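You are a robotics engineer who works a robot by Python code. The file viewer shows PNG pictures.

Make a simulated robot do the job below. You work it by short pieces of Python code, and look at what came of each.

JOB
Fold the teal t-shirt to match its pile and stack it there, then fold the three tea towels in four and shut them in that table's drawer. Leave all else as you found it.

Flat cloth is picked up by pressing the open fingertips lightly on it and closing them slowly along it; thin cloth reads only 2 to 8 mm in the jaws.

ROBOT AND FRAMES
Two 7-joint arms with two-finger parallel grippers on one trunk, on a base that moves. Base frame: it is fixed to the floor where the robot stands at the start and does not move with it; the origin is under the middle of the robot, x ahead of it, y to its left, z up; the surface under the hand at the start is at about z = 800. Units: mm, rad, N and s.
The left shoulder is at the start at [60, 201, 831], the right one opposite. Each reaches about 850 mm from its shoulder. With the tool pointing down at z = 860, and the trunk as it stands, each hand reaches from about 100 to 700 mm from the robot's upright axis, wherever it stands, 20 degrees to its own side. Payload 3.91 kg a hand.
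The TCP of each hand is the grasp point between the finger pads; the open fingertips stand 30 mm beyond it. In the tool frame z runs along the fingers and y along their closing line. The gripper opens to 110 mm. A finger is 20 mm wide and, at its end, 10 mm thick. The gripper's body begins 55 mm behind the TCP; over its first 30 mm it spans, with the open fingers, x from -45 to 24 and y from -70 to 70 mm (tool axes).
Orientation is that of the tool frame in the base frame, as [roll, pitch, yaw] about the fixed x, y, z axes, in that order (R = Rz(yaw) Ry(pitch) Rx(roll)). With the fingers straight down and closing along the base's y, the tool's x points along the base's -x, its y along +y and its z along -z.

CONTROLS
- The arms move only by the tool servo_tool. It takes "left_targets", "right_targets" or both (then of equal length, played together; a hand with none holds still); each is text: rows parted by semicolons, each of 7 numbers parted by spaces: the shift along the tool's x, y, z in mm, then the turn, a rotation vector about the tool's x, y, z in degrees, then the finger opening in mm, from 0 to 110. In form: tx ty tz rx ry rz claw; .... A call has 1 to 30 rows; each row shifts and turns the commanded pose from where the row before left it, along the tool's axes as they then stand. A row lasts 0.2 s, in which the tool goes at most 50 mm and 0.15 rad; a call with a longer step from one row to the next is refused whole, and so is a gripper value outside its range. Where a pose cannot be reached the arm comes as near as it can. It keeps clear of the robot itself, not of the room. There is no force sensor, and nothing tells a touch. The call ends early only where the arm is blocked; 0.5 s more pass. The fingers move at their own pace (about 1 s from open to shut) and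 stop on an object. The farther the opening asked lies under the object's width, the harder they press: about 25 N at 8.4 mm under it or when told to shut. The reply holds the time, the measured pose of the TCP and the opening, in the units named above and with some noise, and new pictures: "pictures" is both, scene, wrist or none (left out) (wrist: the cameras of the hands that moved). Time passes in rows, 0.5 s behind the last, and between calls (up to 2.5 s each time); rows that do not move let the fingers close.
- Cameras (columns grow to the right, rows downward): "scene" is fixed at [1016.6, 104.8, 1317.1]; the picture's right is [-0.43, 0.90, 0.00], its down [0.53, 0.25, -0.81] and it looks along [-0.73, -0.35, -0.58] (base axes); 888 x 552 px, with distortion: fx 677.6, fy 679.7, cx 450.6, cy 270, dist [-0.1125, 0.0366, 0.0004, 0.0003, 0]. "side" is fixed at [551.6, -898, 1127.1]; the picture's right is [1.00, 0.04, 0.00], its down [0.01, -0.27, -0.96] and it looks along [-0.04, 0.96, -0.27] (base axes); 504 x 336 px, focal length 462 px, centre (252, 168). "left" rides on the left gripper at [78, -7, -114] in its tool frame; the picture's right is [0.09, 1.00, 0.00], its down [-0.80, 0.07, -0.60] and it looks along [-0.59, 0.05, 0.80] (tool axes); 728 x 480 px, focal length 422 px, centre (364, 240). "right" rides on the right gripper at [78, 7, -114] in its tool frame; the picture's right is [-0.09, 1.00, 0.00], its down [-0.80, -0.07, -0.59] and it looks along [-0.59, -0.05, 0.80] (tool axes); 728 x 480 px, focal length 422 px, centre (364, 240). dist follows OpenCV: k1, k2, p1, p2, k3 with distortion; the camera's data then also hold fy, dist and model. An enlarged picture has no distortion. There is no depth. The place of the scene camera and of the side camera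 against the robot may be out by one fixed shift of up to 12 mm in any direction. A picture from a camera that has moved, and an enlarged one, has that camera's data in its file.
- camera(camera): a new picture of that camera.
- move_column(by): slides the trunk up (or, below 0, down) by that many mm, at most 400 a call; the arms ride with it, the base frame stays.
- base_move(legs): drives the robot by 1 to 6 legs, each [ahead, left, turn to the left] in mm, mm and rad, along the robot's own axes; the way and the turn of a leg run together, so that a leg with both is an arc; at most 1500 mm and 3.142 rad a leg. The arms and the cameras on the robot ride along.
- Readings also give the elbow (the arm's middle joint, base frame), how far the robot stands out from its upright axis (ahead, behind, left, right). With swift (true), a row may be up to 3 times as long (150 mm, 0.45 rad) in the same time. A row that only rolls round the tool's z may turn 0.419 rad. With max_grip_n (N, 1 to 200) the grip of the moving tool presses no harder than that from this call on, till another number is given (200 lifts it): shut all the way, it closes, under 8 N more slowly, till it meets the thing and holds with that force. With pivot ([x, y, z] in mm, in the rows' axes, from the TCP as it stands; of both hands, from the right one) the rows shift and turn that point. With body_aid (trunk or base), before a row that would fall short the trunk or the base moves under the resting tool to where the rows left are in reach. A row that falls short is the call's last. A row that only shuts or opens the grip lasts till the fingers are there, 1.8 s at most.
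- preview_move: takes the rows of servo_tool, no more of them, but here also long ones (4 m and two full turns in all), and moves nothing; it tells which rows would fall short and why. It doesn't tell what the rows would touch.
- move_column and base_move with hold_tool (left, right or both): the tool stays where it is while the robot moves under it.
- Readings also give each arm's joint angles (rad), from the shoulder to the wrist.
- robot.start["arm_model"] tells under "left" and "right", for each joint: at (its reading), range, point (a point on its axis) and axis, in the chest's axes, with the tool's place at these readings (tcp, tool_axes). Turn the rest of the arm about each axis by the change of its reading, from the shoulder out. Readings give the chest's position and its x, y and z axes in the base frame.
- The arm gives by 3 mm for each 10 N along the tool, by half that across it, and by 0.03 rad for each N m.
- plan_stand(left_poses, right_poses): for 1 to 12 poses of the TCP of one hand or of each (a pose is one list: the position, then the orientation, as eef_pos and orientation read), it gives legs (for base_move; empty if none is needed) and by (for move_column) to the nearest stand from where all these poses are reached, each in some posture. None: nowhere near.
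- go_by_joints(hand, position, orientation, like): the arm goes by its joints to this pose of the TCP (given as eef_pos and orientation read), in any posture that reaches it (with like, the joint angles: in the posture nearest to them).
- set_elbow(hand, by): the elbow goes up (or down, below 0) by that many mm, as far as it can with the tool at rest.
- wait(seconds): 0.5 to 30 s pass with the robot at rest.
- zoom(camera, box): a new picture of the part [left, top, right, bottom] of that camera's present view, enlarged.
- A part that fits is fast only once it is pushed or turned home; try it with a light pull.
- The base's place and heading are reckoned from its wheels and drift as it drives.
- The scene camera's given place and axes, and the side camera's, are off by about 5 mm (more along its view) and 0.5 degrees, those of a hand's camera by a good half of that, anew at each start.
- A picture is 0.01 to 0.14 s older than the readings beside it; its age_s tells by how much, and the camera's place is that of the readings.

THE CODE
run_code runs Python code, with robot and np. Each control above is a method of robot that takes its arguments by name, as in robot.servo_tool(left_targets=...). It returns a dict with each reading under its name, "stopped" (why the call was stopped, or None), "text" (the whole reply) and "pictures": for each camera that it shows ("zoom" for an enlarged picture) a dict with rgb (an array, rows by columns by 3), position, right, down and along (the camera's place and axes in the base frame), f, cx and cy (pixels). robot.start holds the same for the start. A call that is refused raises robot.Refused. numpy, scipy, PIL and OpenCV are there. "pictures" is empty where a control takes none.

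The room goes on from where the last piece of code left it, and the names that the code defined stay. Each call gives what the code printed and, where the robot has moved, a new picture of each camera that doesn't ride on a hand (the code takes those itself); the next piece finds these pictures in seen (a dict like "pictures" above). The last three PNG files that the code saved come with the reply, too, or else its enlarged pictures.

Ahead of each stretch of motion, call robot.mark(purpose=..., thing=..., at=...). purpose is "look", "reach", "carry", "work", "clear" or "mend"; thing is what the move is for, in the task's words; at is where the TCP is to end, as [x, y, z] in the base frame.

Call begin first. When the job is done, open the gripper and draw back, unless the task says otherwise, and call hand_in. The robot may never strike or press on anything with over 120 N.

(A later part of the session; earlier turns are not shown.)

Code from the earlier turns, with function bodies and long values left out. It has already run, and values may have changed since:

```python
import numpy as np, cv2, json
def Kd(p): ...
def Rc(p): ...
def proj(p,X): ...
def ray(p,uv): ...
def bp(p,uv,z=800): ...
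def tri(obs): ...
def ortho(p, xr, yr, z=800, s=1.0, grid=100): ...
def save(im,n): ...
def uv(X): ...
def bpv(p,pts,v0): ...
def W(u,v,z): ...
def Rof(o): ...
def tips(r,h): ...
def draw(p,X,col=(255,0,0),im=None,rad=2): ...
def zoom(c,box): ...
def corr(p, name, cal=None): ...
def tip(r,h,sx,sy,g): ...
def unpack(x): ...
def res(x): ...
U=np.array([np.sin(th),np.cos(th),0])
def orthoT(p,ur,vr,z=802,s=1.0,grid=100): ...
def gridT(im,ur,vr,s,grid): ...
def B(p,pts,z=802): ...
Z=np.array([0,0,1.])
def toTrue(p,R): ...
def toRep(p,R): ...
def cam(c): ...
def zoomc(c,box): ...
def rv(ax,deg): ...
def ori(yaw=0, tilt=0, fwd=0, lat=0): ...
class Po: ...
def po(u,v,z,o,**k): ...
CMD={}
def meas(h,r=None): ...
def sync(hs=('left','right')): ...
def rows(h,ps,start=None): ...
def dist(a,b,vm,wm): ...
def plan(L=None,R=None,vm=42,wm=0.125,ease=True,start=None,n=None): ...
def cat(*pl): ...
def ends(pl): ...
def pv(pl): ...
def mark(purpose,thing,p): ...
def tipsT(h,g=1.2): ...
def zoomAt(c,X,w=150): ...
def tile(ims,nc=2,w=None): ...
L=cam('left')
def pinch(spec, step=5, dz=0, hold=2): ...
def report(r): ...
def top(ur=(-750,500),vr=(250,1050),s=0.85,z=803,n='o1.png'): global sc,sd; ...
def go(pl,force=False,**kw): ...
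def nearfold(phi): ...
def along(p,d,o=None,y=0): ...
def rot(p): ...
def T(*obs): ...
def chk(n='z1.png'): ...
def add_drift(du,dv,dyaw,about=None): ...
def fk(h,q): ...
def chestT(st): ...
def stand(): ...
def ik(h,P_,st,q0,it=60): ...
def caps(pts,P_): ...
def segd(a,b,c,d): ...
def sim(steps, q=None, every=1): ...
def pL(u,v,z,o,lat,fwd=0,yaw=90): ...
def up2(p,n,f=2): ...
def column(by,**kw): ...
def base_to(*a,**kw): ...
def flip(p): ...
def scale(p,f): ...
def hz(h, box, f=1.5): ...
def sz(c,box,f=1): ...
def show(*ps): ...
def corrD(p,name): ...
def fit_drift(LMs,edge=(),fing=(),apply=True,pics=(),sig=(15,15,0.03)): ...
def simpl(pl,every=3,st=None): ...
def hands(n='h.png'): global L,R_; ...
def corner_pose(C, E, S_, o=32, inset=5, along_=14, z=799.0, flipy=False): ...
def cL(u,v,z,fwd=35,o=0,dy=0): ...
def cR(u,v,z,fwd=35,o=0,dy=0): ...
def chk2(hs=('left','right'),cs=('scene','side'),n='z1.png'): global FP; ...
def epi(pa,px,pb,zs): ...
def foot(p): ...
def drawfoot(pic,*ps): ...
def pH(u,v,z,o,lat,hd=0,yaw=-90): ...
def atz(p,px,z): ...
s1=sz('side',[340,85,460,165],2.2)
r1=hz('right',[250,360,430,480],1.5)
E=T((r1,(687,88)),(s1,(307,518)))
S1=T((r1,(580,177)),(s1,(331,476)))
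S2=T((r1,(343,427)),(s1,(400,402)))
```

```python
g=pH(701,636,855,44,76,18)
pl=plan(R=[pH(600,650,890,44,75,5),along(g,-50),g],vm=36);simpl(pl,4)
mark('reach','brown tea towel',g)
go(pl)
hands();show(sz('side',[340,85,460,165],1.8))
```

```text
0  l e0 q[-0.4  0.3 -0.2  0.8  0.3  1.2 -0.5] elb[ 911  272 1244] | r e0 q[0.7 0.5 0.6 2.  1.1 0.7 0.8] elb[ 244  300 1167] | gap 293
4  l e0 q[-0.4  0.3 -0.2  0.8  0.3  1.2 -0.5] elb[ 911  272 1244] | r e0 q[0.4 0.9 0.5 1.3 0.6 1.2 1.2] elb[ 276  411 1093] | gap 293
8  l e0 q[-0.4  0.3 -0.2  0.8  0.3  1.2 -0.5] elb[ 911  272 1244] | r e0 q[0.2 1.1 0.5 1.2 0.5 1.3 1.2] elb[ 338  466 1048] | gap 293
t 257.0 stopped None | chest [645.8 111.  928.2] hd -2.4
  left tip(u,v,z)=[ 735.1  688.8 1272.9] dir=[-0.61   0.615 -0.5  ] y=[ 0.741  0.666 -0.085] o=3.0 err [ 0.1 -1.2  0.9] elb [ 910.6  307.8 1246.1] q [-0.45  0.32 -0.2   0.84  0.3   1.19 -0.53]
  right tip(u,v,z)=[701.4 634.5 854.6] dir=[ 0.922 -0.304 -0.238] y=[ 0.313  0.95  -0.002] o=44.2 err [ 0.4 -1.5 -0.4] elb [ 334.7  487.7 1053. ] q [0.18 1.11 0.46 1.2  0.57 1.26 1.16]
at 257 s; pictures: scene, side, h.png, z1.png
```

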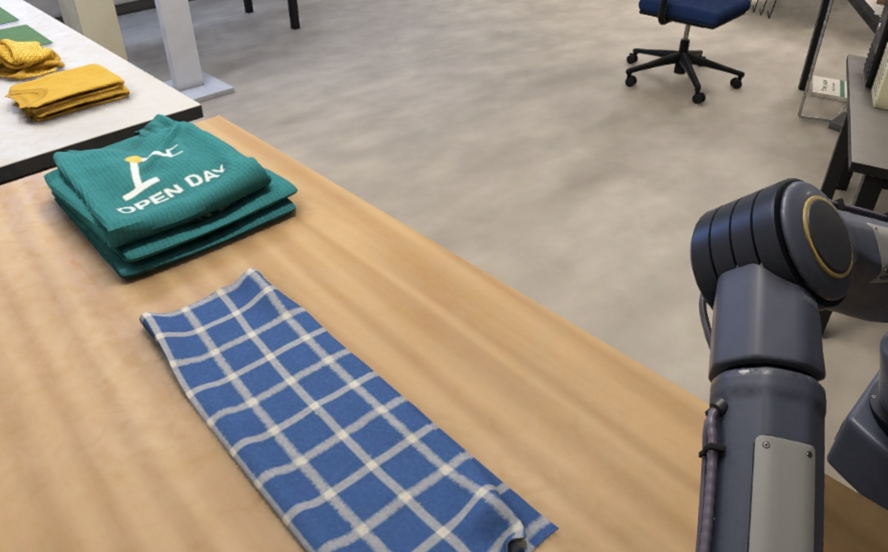

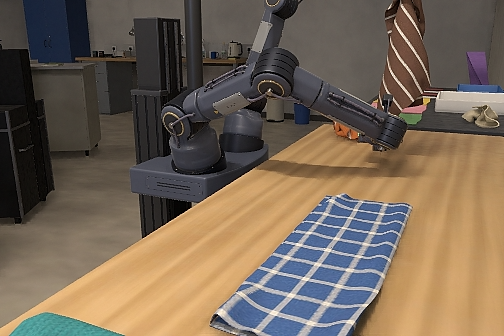

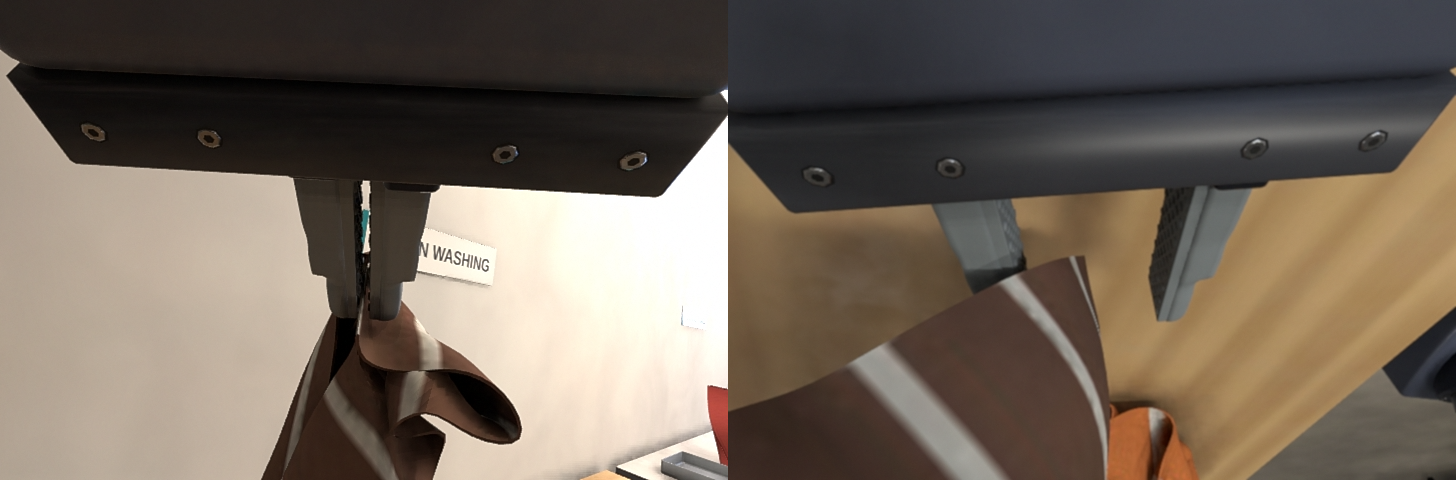

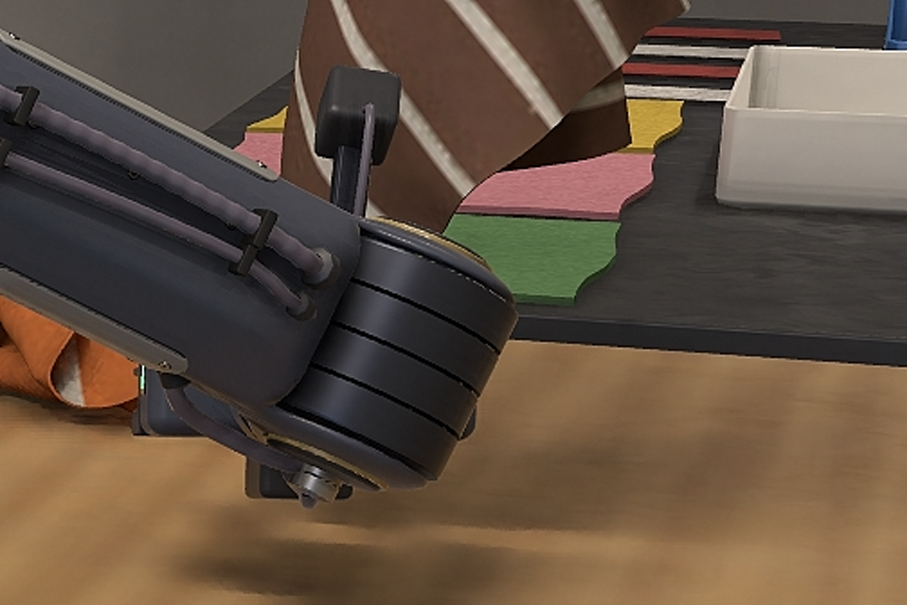

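```python
g=CMD['right']
pl={'right':[Po(g.tip+g.R[:,1]*k,g.R,o) for k,o in((1,28),(2,14),(2,0),(2,0),(2,0))]}
go(pl)
hands()
```

```text
t 258.7 stopped None | chest [645.8 111.  928.2] hd -2.4
  left tip(u,v,z)=[ 735.1  688.8 1272.9] dir=[-0.61   0.615 -0.5  ] y=[ 0.741  0.666 -0.085] o=3.0 err [ 0.1 -1.2  0.9] elb [ 910.6  307.8 1246.1] q [-0.45  0.32 -0.2   0.84  0.3   1.19 -0.53]
  right tip(u,v,z)=[702.6 638.2 855.2] dir=[ 0.921 -0.306 -0.239] y=[ 0.314  0.949 -0.004] o=1.7 err [0.9 0.3 0.2] elb [ 336.   487.8 1050.4] q [0.17 1.11 0.46 1.18 0.57 1.27 1.16]
at 259 s; pictures: scene, side, h.png
```

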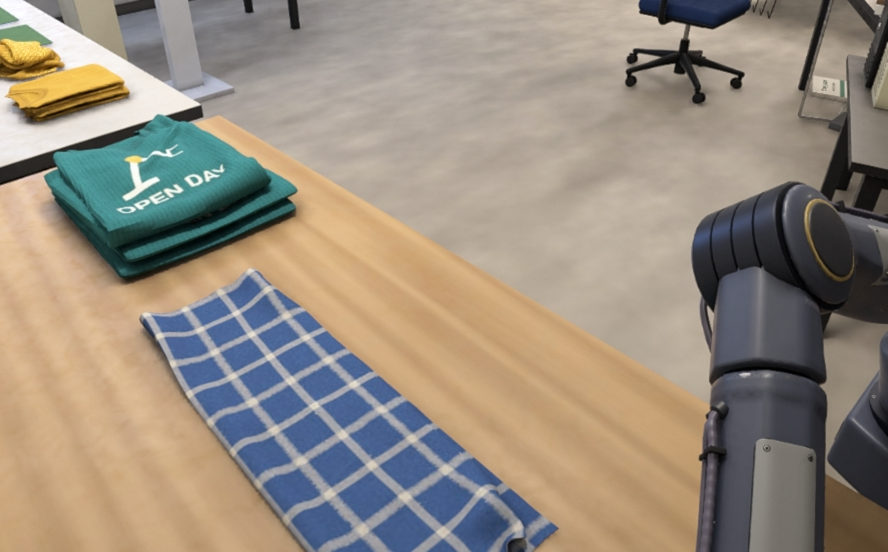

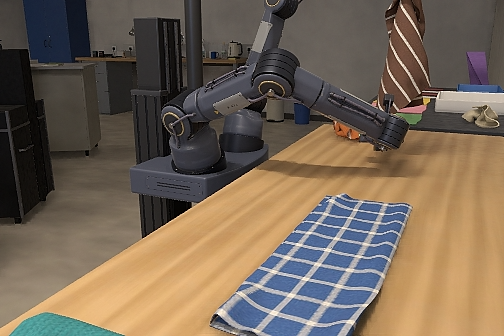

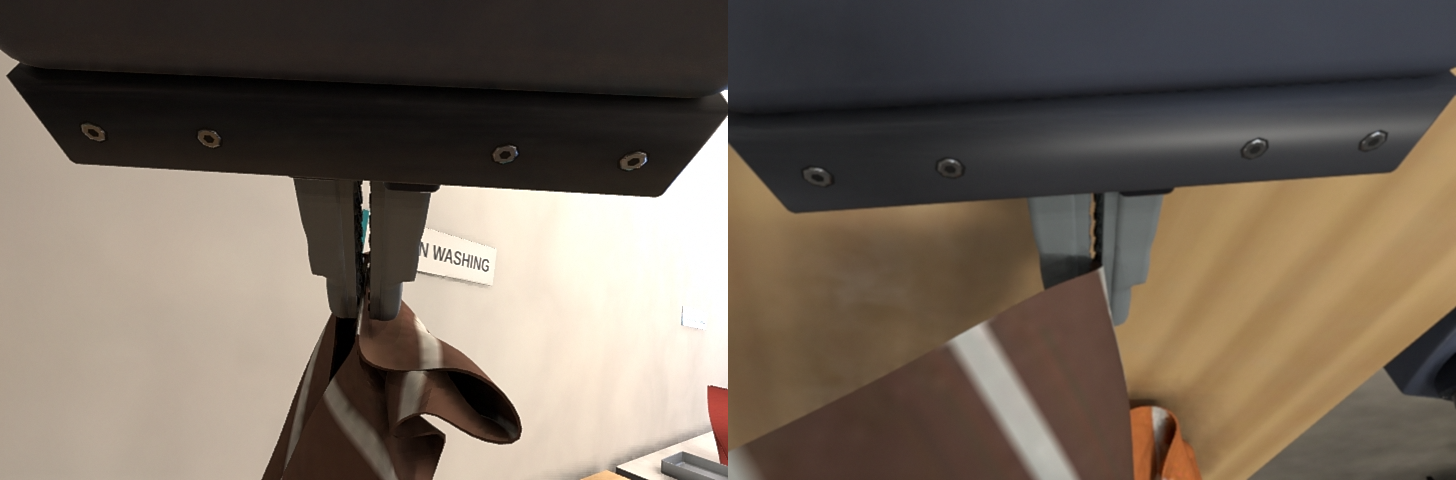

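```python
Lw=[Po(W(775,620,1240),rv(Z,-10)@rv(CMD['left'].R[:,1],10)@CMD['left'].R,0),pL(800,540,1190,0,-35,fwd=20,yaw=-80),pL(800,500,1140,0,-30,fwd=15,yaw=-90)]
Rw=[pH(570,590,900,0,68,10),pL(430,530,1020,0,48,fwd=5,yaw=-90),pL(382,500,1135,0,35,fwd=15,yaw=-90)]
pl=plan(L=Lw,R=Rw,vm=40)
print([int(np.linalg.norm(a.tip-b.tip)) for a,b in zip(pl['left'],pl['right'])])
q=simpl(pl,4);print(pv(pl)['text'])
st={'left':Lw[-1],'right':Rw[-1]}
Lw2=[pL(800,540,1045,0,-28,fwd=15,yaw=-90),pL(800,640,930,0,-25,fwd=15,yaw=-90),pL(800,765,840,0,-20,fwd=15,yaw=-90)]
Rw2=[pL(382,540,1045,0,33,fwd=15,yaw=-90),pL(382,640,930,0,30,fwd=15,yaw=-90),pL(382,765,845,0,28,fwd=18,yaw=-90)]
pl2=plan(L=Lw2,R=Rw2,start=st,vm=36)
sim([(stand(),a,b) for a,b in zip(pl2['left'],pl2['right'])],q=q,every=5)
```

```text
[415, 407, 402, 399, 397, 397, 400, 403, 406, 407, 407, 409, 415, 418]
0  l e0 q[-0.4  0.3 -0.2  0.8  0.3  1.2 -0.6] elb[ 916  267 1245] | r e0 q[0.2 1.1 0.5 1.2 0.6 1.3 1.1] elb[ 327  456 1063] | gap 293
4  l e0 q[-0.4  0.2 -0.2  0.9  0.3  1.5 -0.8] elb[ 937  237 1247] | r e0 q[0.4 0.6 0.4 1.5 0.6 1.3 1.1] elb[ 270  352 1153] | gap 293
8  l e0 q[-0.3  0.1 -0.2  1.1  0.2  1.6 -1.2] elb[ 954  197 1248] | r e0 q[0.5 0.2 0.4 1.6 0.5 1.5 1.2] elb[ 293  233 1224] | gap 293
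12  l e0 q[-0.4 -0.  -0.1  1.4  0.1  1.5 -1.4] elb[ 968  157 1243] | r e0 q[ 0.6 -0.   0.4  1.3  0.3  1.7  1.3] elb[ 331  162 1247] | gap 293
13  l e0 q[-0.4 -0.1 -0.1  1.4  0.1  1.5 -1.4] elb[ 969  154 1243] | r e0 q[ 0.5 -0.   0.4  1.3  0.3  1.7  1.3] elb[ 333  159 1247] | gap 293
preview(14): every row is in reach
every row is in reach
0  l e0 q[-0.4 -0.1 -0.1  1.5  0.1  1.5 -1.4] elb[ 969  154 1243] | r e0 q[ 0.6 -0.   0.4  1.3  0.3  1.7  1.3] elb[ 333  160 1247] | gap 293
5  l e0 q[-0.3  0.2 -0.2  1.6  0.2  1.1 -1.7] elb[ 944  236 1245] | r e0 q[0.5 0.2 0.4 1.5 0.2 1.3 1.2] elb[ 294  235 1224] | gap 293
10  l e0 q[-0.2  0.7 -0.2  1.3  0.2  1.  -1.8] elb[ 905  376 1190] | r e0 q[0.4 0.7 0.3 1.2 0.  1.1 1.3] elb[ 274  362 1148] | gap 293
12  l e0 q[-0.1  0.8 -0.2  1.1  0.2  1.  -1.8] elb[ 893  414 1158] | r e0 q[ 0.4  0.8  0.3  1.  -0.   1.1  1.3] elb[ 281  397 1116] | gap 293
at 260 s; pictures: scene, side
```

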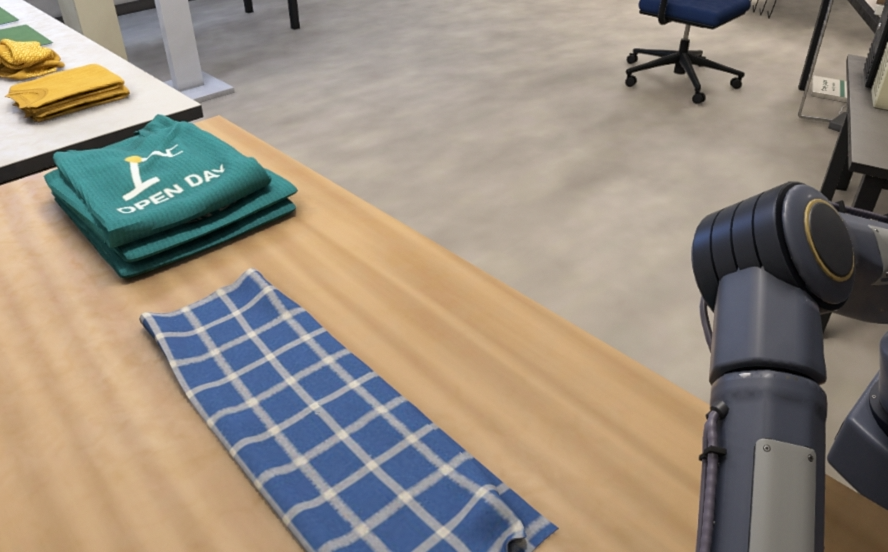

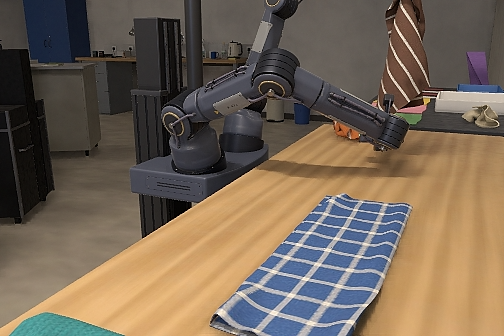

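```python
mark('work','brown tea towel',Rw[-1])
go(pl)
hands();show(sz('side',[270,0,450,170],2))
```

```text
t 263.0 stopped None | chest [645.3 110.3 928. ] hd -2.4
  left tip(u,v,z)=[ 800.1  497.5 1140.3] dir=[-0.499  0.227 -0.836] y=[0.003 0.966 0.26 ] o=3.1 err [ 0.1 -2.5  0.3] elb [ 973.   190.6 1241.4] q [-0.37 -0.07 -0.1   1.4   0.11  1.53 -1.4 ]
  right tip(u,v,z)=[ 381.6  498.9 1133.7] dir=[ 0.572  0.209 -0.793] y=[0.    0.967 0.255] o=1.7 err [-0.4 -1.1 -1.3] elb [ 336.9  177.9 1247.8] q [ 0.52 -0.03  0.34  1.28  0.32  1.72  1.34]
at 264 s; pictures: scene, side, h.png, z1.png
```

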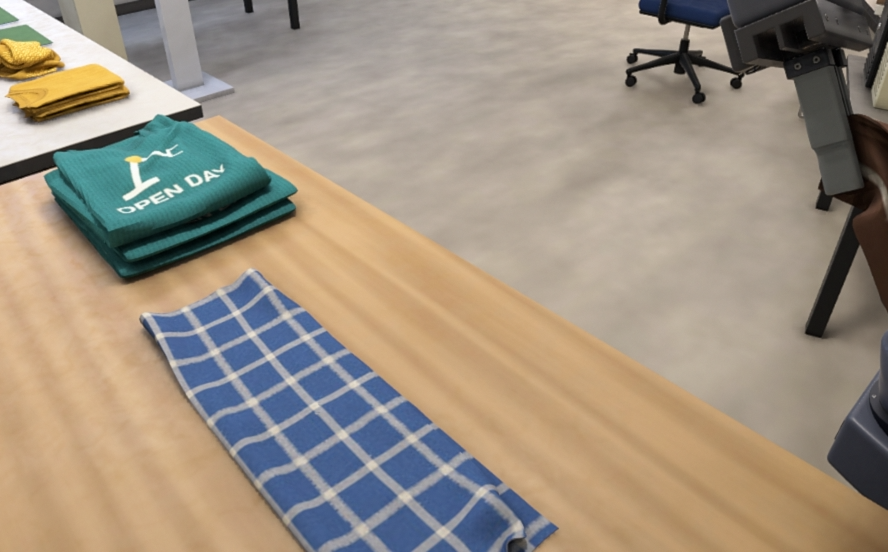

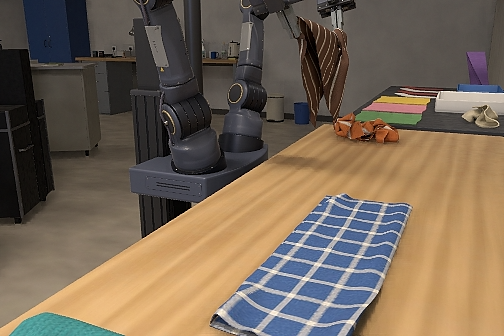

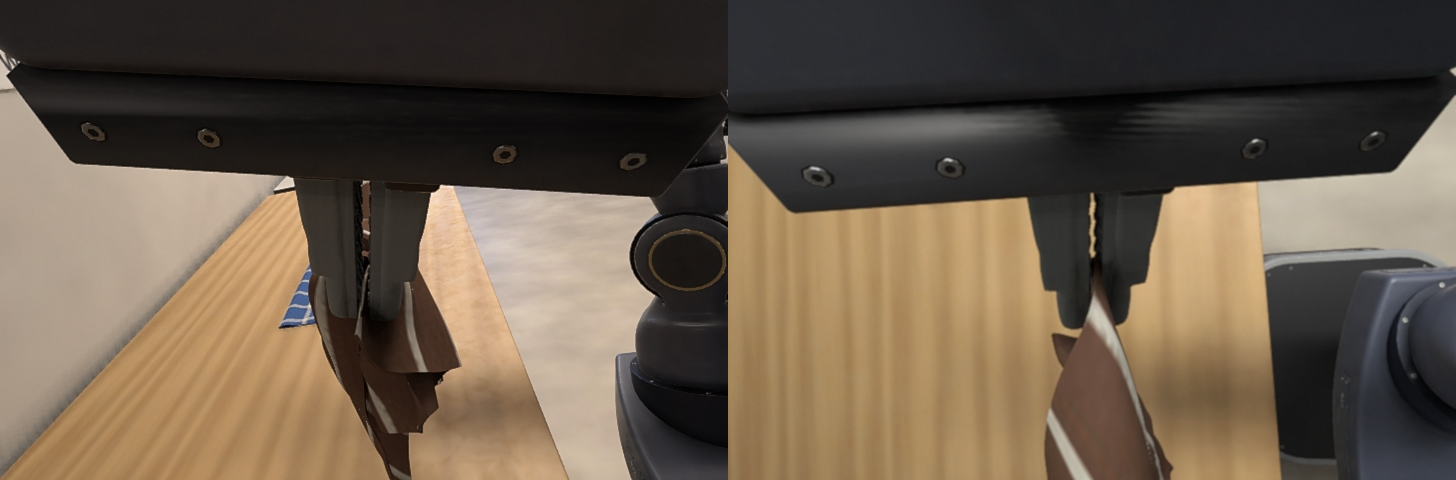

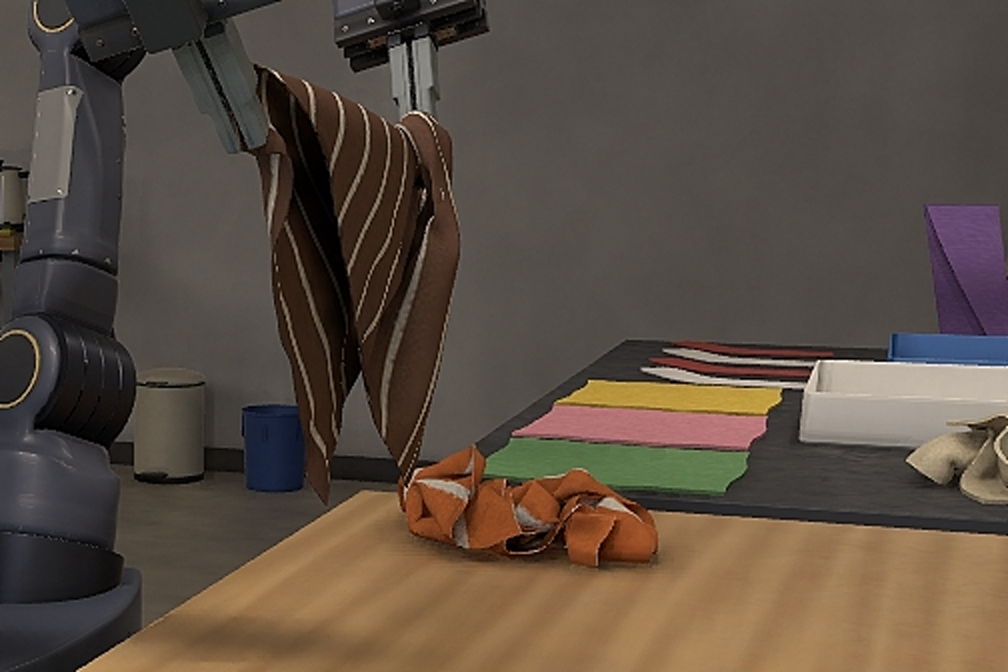

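```python
Lw2=[pL(800,512,1050,0,-28,fwd=15,yaw=-90),pL(800,610,935,0,-25,fwd=13,yaw=-90),pL(800,750,835,0,-18,fwd=10,yaw=-90)]
Rw2=[pL(382,512,1050,0,33,fwd=15,yaw=-90),pL(382,610,935,0,30,fwd=15,yaw=-90),pL(382,750,840,0,28,fwd=18,yaw=-90)]
pl2=plan(L=Lw2,R=Rw2,vm=34)
mark('work','brown tea towel',Lw2[-1])
go(pl2)
hands();show(sz('side',[290,90,470,210],2))
```

```text
t 267.2 stopped None | chest [644.9 112.2 927.9] hd -2.4
  left tip(u,v,z)=[801.7 748.7 837. ] dir=[-0.311  0.168 -0.935] y=[0.002 0.984 0.177] o=3.1 err [ 1.7 -1.3  2. ] elb [ 883.5  451.  1161.8] q [-0.16  0.8  -0.25  1.12  0.17  1.07 -1.7 ]
  right tip(u,v,z)=[381.4 749.3 838.5] dir=[ 0.473  0.27  -0.839] y=[0.001 0.952 0.307] o=1.7 err [-0.6 -0.7 -1.5] elb [ 272.4  404.  1130.7] q [0.38 0.77 0.28 1.1  0.02 1.06 1.23]
at 267 s; pictures: scene, side, h.png, z1.png
```

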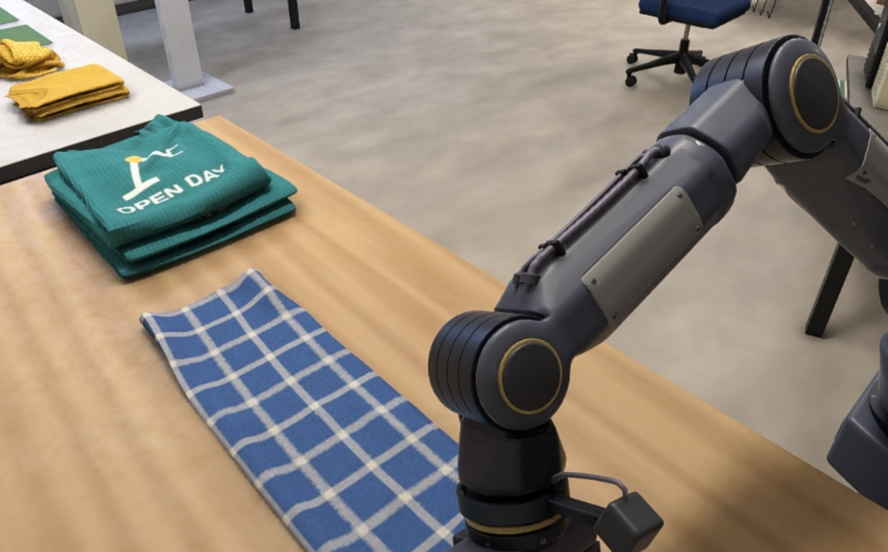

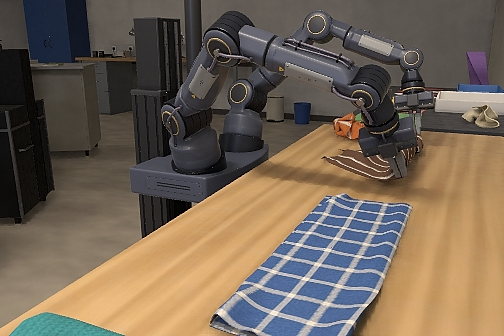

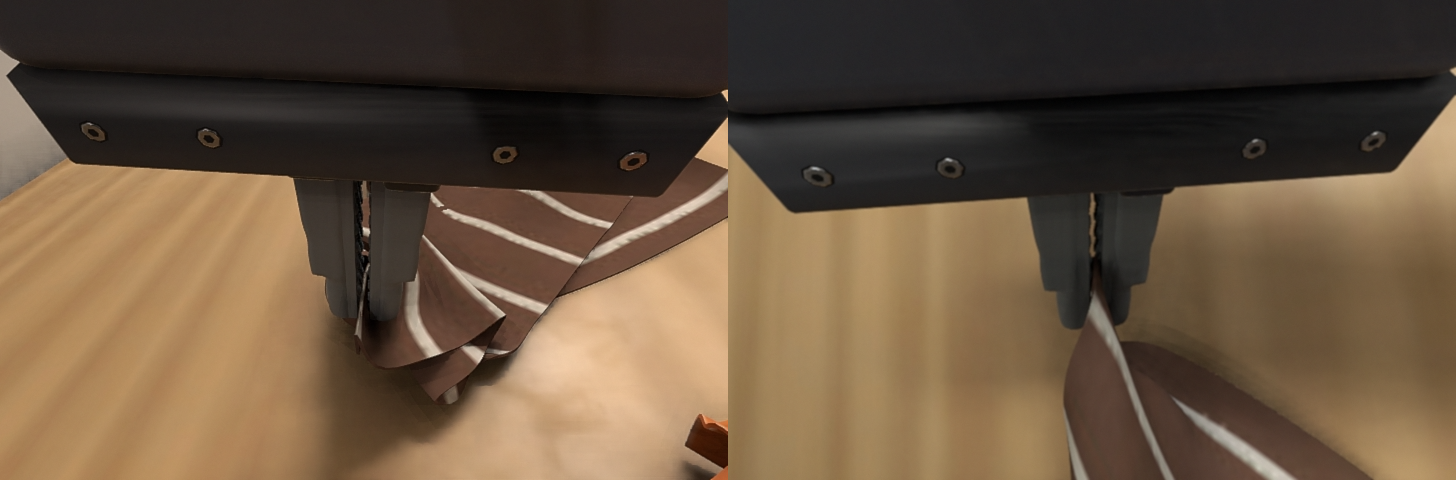

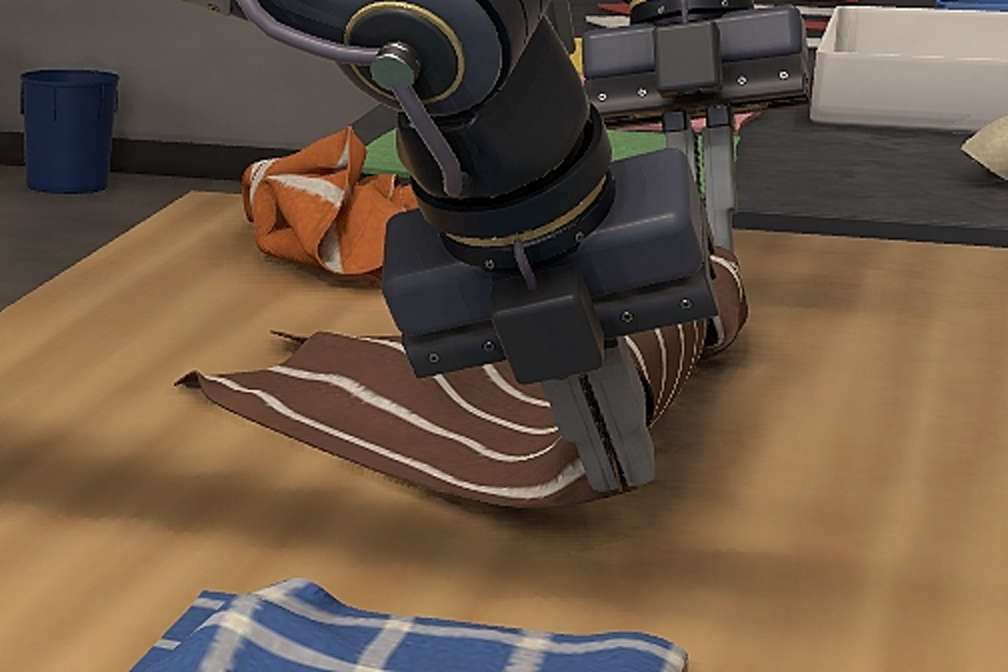

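```python
s1=sz('side',[290,90,470,210],2)
Dp=B(s1,[(175,385),(400,470),(275,366)],802);print(Dp)
d=Dp[0]
l0=CMD['left']
tgt=po(d[0]+12,d[1]+22,875,36,yaw=-45)
pa={'left':[Po(l0.tip,l0.R,14),Po(l0.tip+Z*4,l0.R,28)]}
pb=plan(L=[pL(795,735,895,34,-15,fwd=8,yaw=-87),pL(700,600,905,36,-5,fwd=3,yaw=-62),tgt],start={'left':pa['left'][-1]})
pl=cat(pa,pb);simpl(pl,30)
mark('reach','brown tea towel',po(d[0]+12,d[1]+22,800,36,yaw=-45))
go(pl)
hands();s1=sz('side',[300,120,420,200],2);show(s1)
```

```text
[[581.9 515.9 802. ]
 [474.  647.8 802. ]
 [639.3 553.  802. ]]
0  l e0 q[-0.2  0.8 -0.3  1.1  0.2  1.1 -1.7] elb[ 887  416 1157] | r e0 q[0.4 0.8 0.3 1.1 0.  1.1 1.2] elb[ 278  387 1127] | gap 293
11  l e0 q[-1.   0.7 -0.5  1.5  0.1  1.2 -0.2] elb[ 748  294 1227] | r e0 q[0.4 0.8 0.3 1.1 0.  1.1 1.2] elb[ 278  387 1127] | gap 184
t 270.8 stopped None | chest [644.3 112.  927.3] hd -2.4
  left tip(u,v,z)=[595.2 536.4 873.7] dir=[ 0.005  0.003 -1.   ] y=[0.71  0.704 0.006] o=35.9 err [ 1.3 -1.5 -1.3] elb [ 743.4  317.9 1227.8] q [-1.03  0.75 -0.54  1.49  0.06  1.18 -0.23]
  right tip(u,v,z)=[380.8 749.1 838.4] dir=[ 0.475  0.269 -0.838] y=[0.002 0.952 0.307] o=1.7 err [-1.2 -0.9 -1.6] elb [ 277.9  405.4 1124.3] q [0.38 0.77 0.28 1.1  0.02 1.06 1.23]
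at 271 s; pictures: scene, side, h.png, z1.png
```

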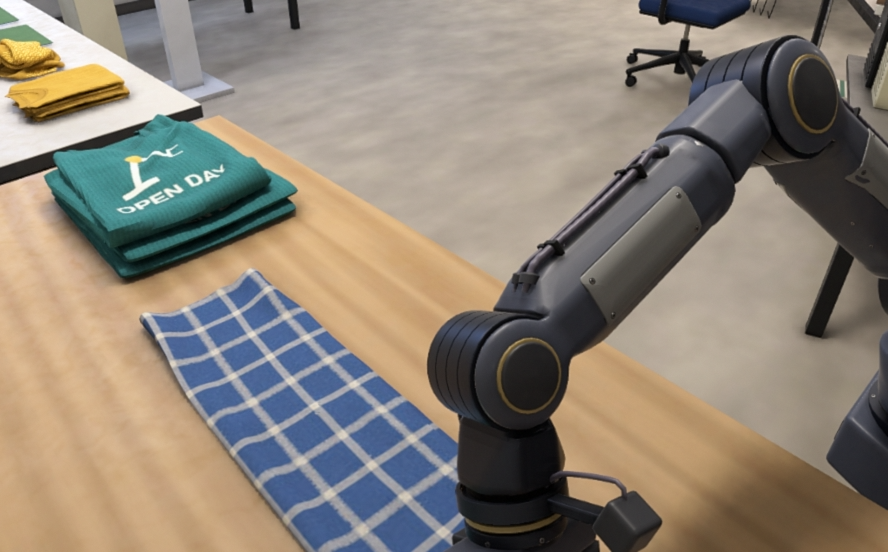

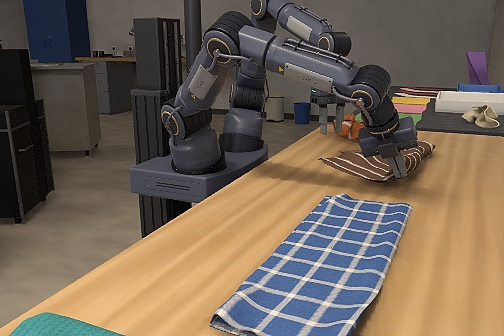

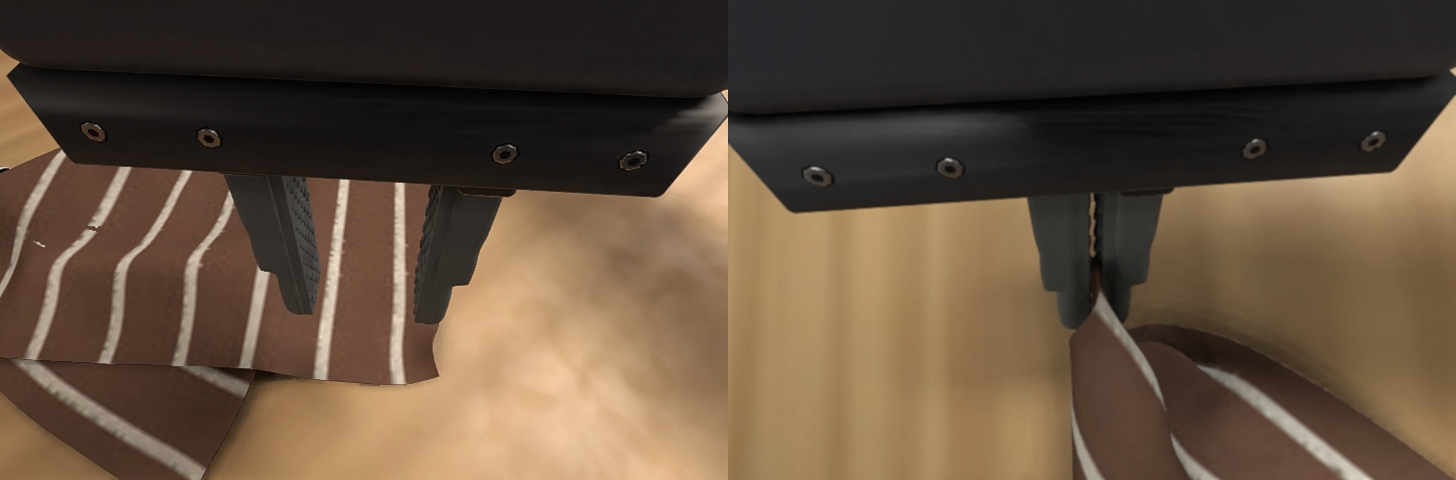

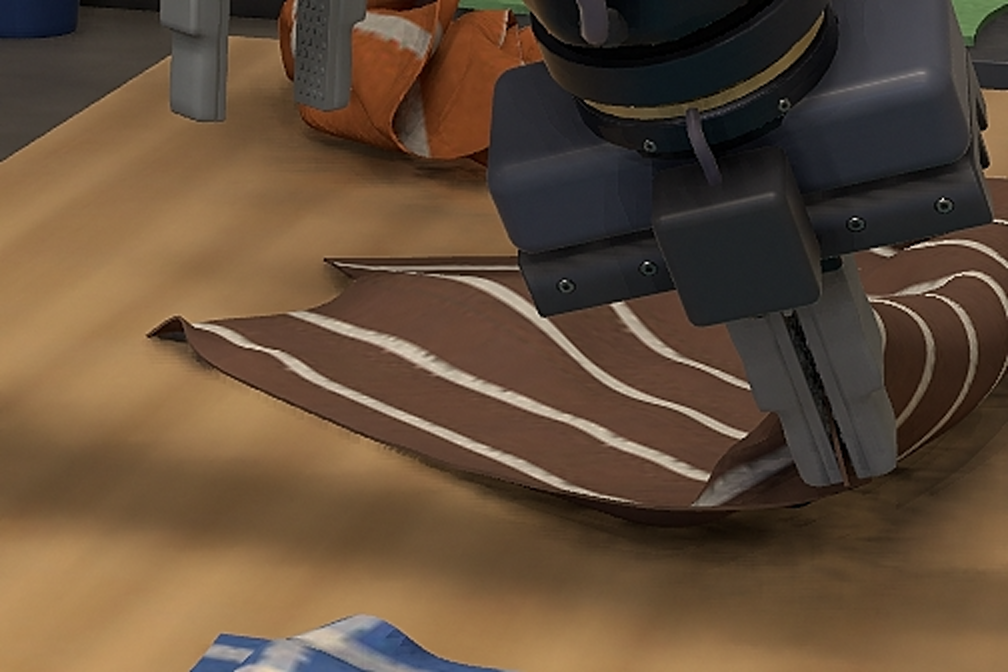

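```python
c1=hz('left',[290,300,470,420],1.3)
print(T((L,(438,377)),(s1,(147,335))),B(L,[(438,377),(320,378),(435,340),(397,382),(397,230)],802))
Dp=B(L,[(438,377),(397,382),(399,230),(320,378)],802)
e=(Dp[2]-Dp[1])[:2];Ee=Dp[0][:2]+e
gL,yw,f=corner_pose(Dp[0],Ee,Dp[3],o=40,inset=-3,along_=16,z=799)
print(yw,f,uv(gL.tip));save(drawfoot(c1,gL),'z1.png')
```

```text
(array([569.9, 507.8, 800.7]), np.float64(2.5)) [[570.1 506.9 802. ]
 [616.6 545.3 802. ]
 [556.9 521.8 802. ]
 [587.9 518.4 802. ]
 [521.8 590.1 802. ]]
-43.380029054994814 1 [[571.5 530.2 799. ]]
at 271 s; pictures: z1.png
```

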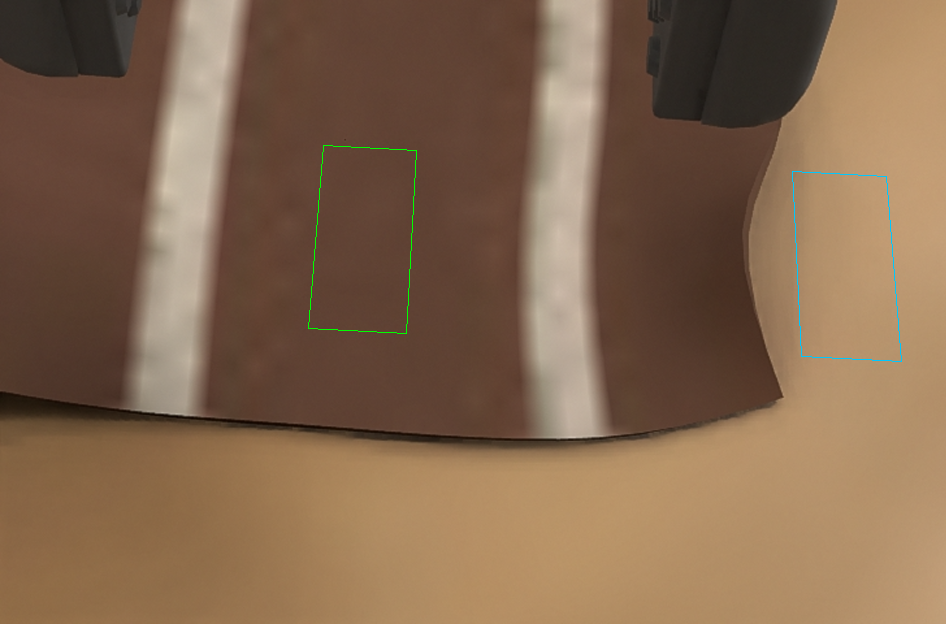

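```python
gL,yw,f=corner_pose(Dp[0],Ee,Dp[3],o=33,inset=-4,along_=16,z=799)
pl=cat(plan(L=[gL.mv(z=22),gL],vm=30),{'left':[gL]})
go(pl)
go(pinch({'left':1},step=4.5,hold=2))
hands();show(hz('left',[270,230,480,390],1.2))
```

```text
t 271.9 stopped None | chest [644.2 111.7 927.5] hd -2.4
  left tip(u,v,z)=[567.3 525.7 801.4] dir=[-0.001 -0.001 -1.   ] y=[ 0.727  0.687 -0.002] o=33.2 err [-0.9 -1.4  2.4] elb [ 710.   340.2 1206.1] q [-1.02  0.87 -0.49  1.56  0.11  0.99 -0.18]
  right tip(u,v,z)=[381.5 749.8 839. ] dir=[ 0.475  0.269 -0.838] y=[0.002 0.952 0.307] o=1.7 err [-0.5 -0.2 -1. ] elb [ 277.9  405.4 1124.3] q [0.38 0.77 0.28 1.1  0.02 1.06 1.23]
t 278.5 stopped None | chest [644.1 111.7 927.3] hd -2.4
  left tip(u,v,z)=[578.3 534.  801.2] dir=[-0.002  0.004 -1.   ] y=[0.726 0.688 0.002] o=6.9 err [-0.1 -2.7  2.2] elb [ 715.4  343.9 1206.5] q [-0.99  0.87 -0.49  1.56  0.1   0.99 -0.2 ]
  right tip(u,v,z)=[381.4 750.  838.7] dir=[ 0.475  0.269 -0.838] y=[0.002 0.952 0.307] o=1.7 err [-0.6 -0.  -1.3] elb [ 277.9  405.4 1124.3] q [0.38 0.77 0.28 1.09 0.02 1.06 1.23]
at 279 s; pictures: scene, side, h.png, z1.png
```

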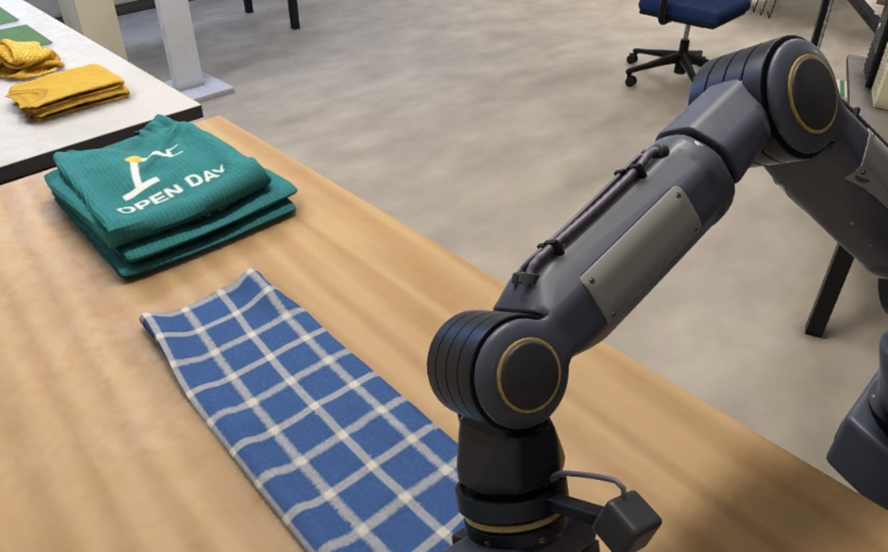

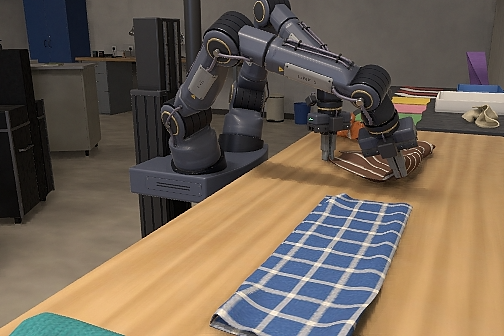

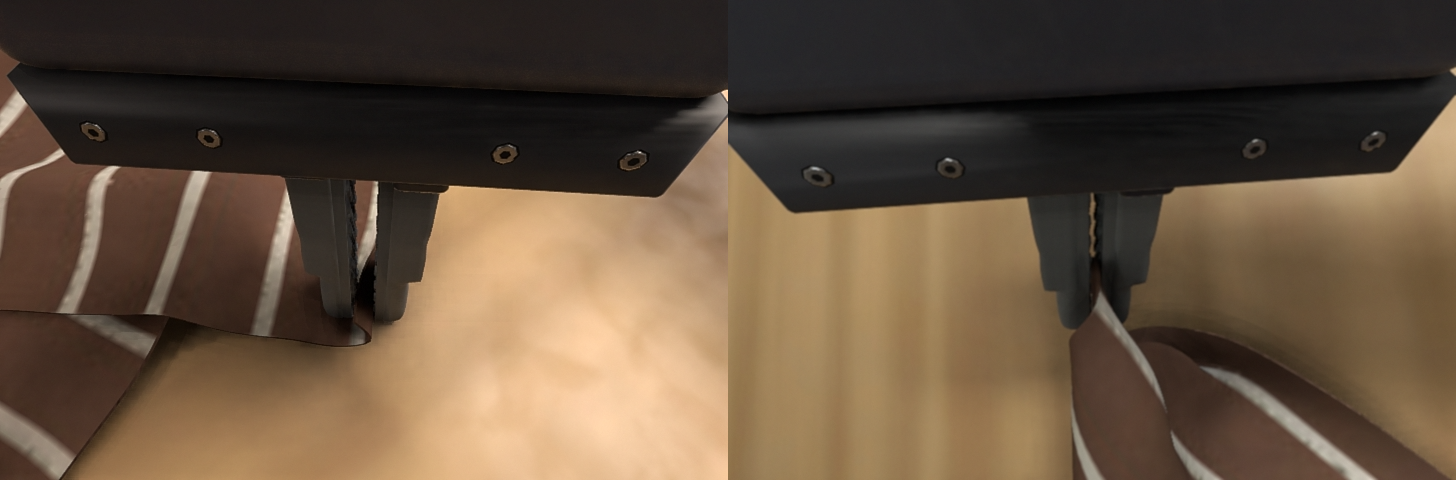

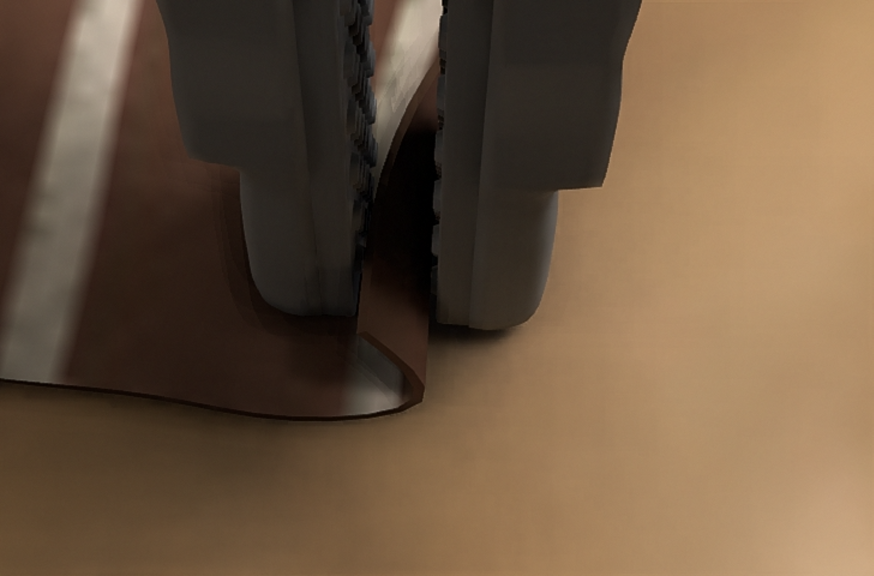

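```python
g=CMD['left']
go({'left':[g.mv(z=2),g.mv(z=4)]})
show(hz('left',[270,230,480,390],1.2))
```

```text
t 279.6 stopped None | chest [644.2 112.  927.2] hd -2.4
  left tip(u,v,z)=[580.  535.4 803.5] dir=[ 0.003  0.002 -1.   ] y=[0.727 0.686 0.004] o=2.1 err [ 1.6 -1.4  0.5] elb [ 713.7  346.5 1206.8] q [-0.99  0.87 -0.49  1.55  0.1   1.   -0.2 ]
  right tip(u,v,z)=[381.4 750.1 838.8] dir=[ 0.475  0.269 -0.838] y=[0.002 0.952 0.307] o=1.7 err [-0.6  0.1 -1.2] elb [ 277.9  405.4 1124.3] q [0.38 0.77 0.28 1.1  0.02 1.06 1.23]
at 280 s; pictures: scene, side, z1.png
```

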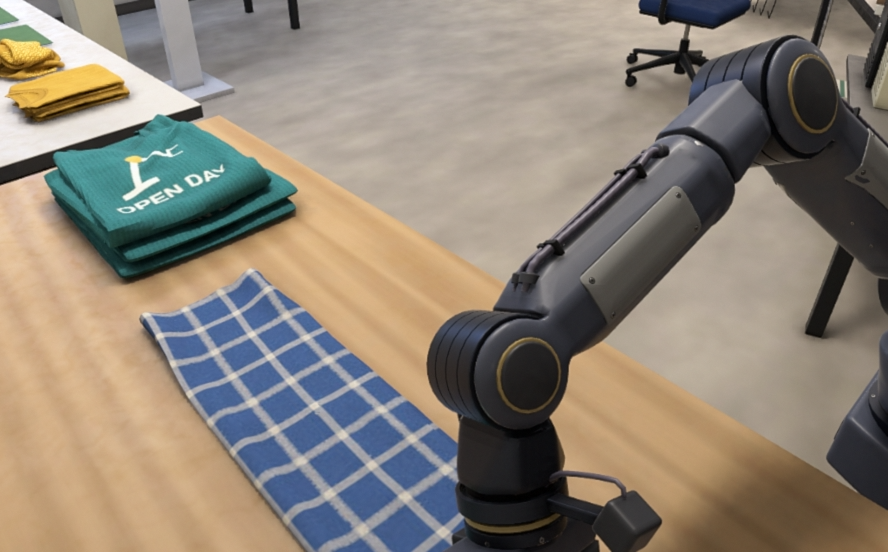

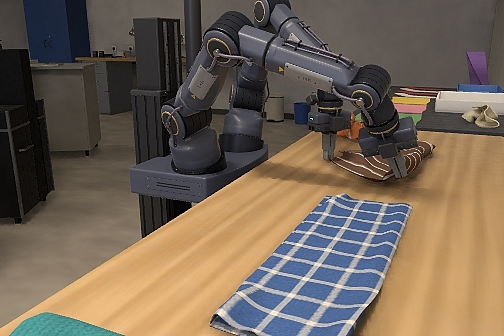

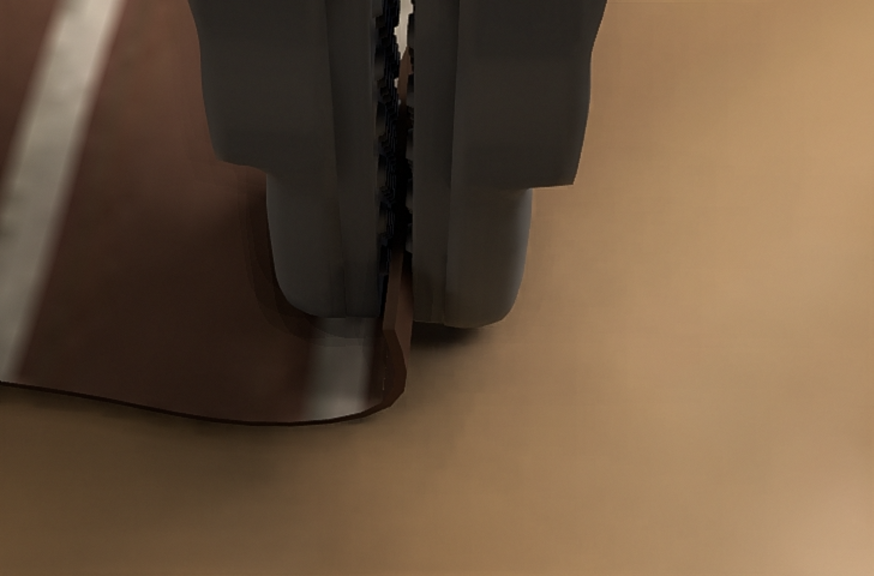

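```python
def cur(v,z,fwd,uc=483,w=306,ll=-22,lr=28,dzr=0): return pL(uc+w/2,v,z,0,ll,fwd=fwd,yaw=-90),pL(uc-w/2,v,z+dzr,0,lr,fwd=fwd,yaw=-90)
g=CMD['left'];r0=CMD['right']
w1=(pL(600,545,900,0,-8,fwd=5,yaw=-58),pL(360,700,925,0,28,fwd=20,yaw=-90))
w2=cur(560,1080,28);w3=cur(480,1250,48);w4=cur(430,1325,58)
Lw=[w[0] for w in(w1,w2,w3,w4)];Rw=[w[1] for w in(w1,w2,w3,w4)]
pl=plan(L=Lw,R=Rw,vm=40)
print([int(np.linalg.norm(a.tip-b.tip)) for a,b in zip(pl['left'],pl['right'])])
q=simpl(pl,4);print(pv(pl)['text'])
sd=cam('side')
for px in [(203,100),(190,215),(131,100),(268,150),(213,180)]:
    d=ray(sd,[px])[0];o=sd['position'];print(px,[np.round(uv(o+d*(uu-o@U)/(d@U))[0]).tolist() for uu in(590,645,700)])
```

```text
[290, 288, 287, 286, 287, 290, 295, 300, 304, 305, 306, 306, 306, 306, 306, 306, 306, 306]
0  l e0 q[-1.   0.8 -0.5  1.6  0.1  1.  -0.3] elb[ 733  306 1216] | r e0 q[0.4 0.7 0.3 1.1 0.  1.1 1.2] elb[ 276  374 1139] | gap 181
4  l e0 q[-1.   0.5 -0.5  1.6 -0.1  1.1 -0.6] elb[ 828  254 1254] | r e0 q[0.5 0.4 0.3 1.3 0.1 1.2 1.2] elb[ 279  278 1203] | gap 219
8  l e0 q[-1.   0.2 -0.4  1.6 -0.2  1.  -0.9] elb[ 896  214 1259] | r e0 q[0.6 0.1 0.3 1.4 0.3 1.3 1.1] elb[ 314  188 1239] | gap 266
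12  l e0 q[-1.2  0.1 -0.3  1.5 -0.4  1.1 -0.9] elb[ 942  180 1251] | r e0 q[ 0.7 -0.2  0.3  1.3  0.5  1.5  1. ] elb[ 367  118 1253] | gap 276
16  l e0 q[-1.4  0.  -0.1  1.2 -0.8  1.4 -0.7] elb[ 958  173 1246] | r e0 q[ 0.6 -0.3  0.1  1.1  0.7  1.7  0.9] elb[ 396   80 1250] | gap 275
17  l e0 q[-1.4  0.  -0.1  1.2 -0.8  1.4 -0.7] elb[ 957  173 1246] | r e0 q[ 0.6 -0.3  0.1  1.1  0.7  1.7  0.9] elb[ 398   77 1249] | gap 275
preview(18): every row is in reach
every row is in reach
(203, 100) [[590.0, 140.0, 947.0], [645.0, 108.0, 939.0], [700.0, 77.0, 931.0]]
(190, 215) [[590.0, 76.0, 563.0], [645.0, 42.0, 538.0], [700.0, 8.0, 513.0]]
(131, 100) [[590.0, -130.0, 934.0], [645.0, -173.0, 926.0], [700.0, -217.0, 917.0]]
(268, 150) [[590.0, 353.0, 810.0], [645.0, 331.0, 796.0], [700.0, 309.0, 782.0]]
(213, 180) [[590.0, 166.0, 696.0], [645.0, 136.0, 676.0], [700.0, 106.0, 657.0]]
at 280 s; pictures: scene, side
```

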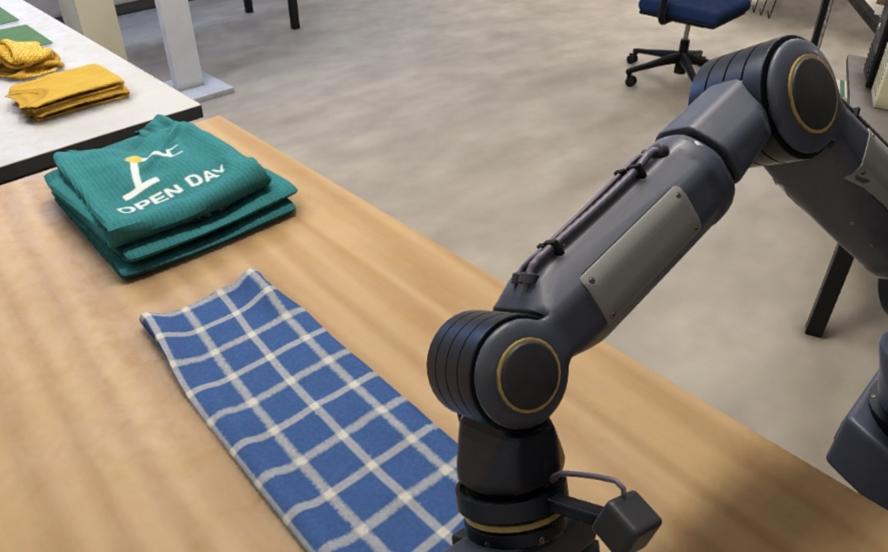

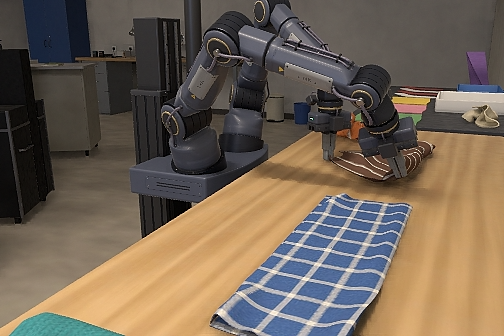

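```python
mark('work','brown tea towel',Lw[-1])
go(pl)
hands();show(sz('side',[200,0,440,190],2))
```

```text
t 284.3 stopped None | chest [645.4 109.2 927. ] hd -2.4
  left tip(u,v,z)=[ 637.   429.6 1324.1] dir=[-0.371  0.787 -0.493] y=[-0.002  0.531  0.848] o=2.1 err [ 1.  -0.4 -0.9] elb [ 960.6  212.9 1247.9] q [-1.35  0.01 -0.04  1.23 -0.82  1.41 -0.72]
  right tip(u,v,z)=[ 332.5  428.9 1323.9] dir=[ 0.474  0.745 -0.47 ] y=[-0.001  0.534  0.845] o=1.7 err [ 2.5 -1.1 -1.1] elb [ 404.2   99.2 1248.6] q [ 0.64 -0.34  0.08  1.06  0.72  1.7   0.94]
at 285 s; pictures: scene, side, h.png, z1.png
```

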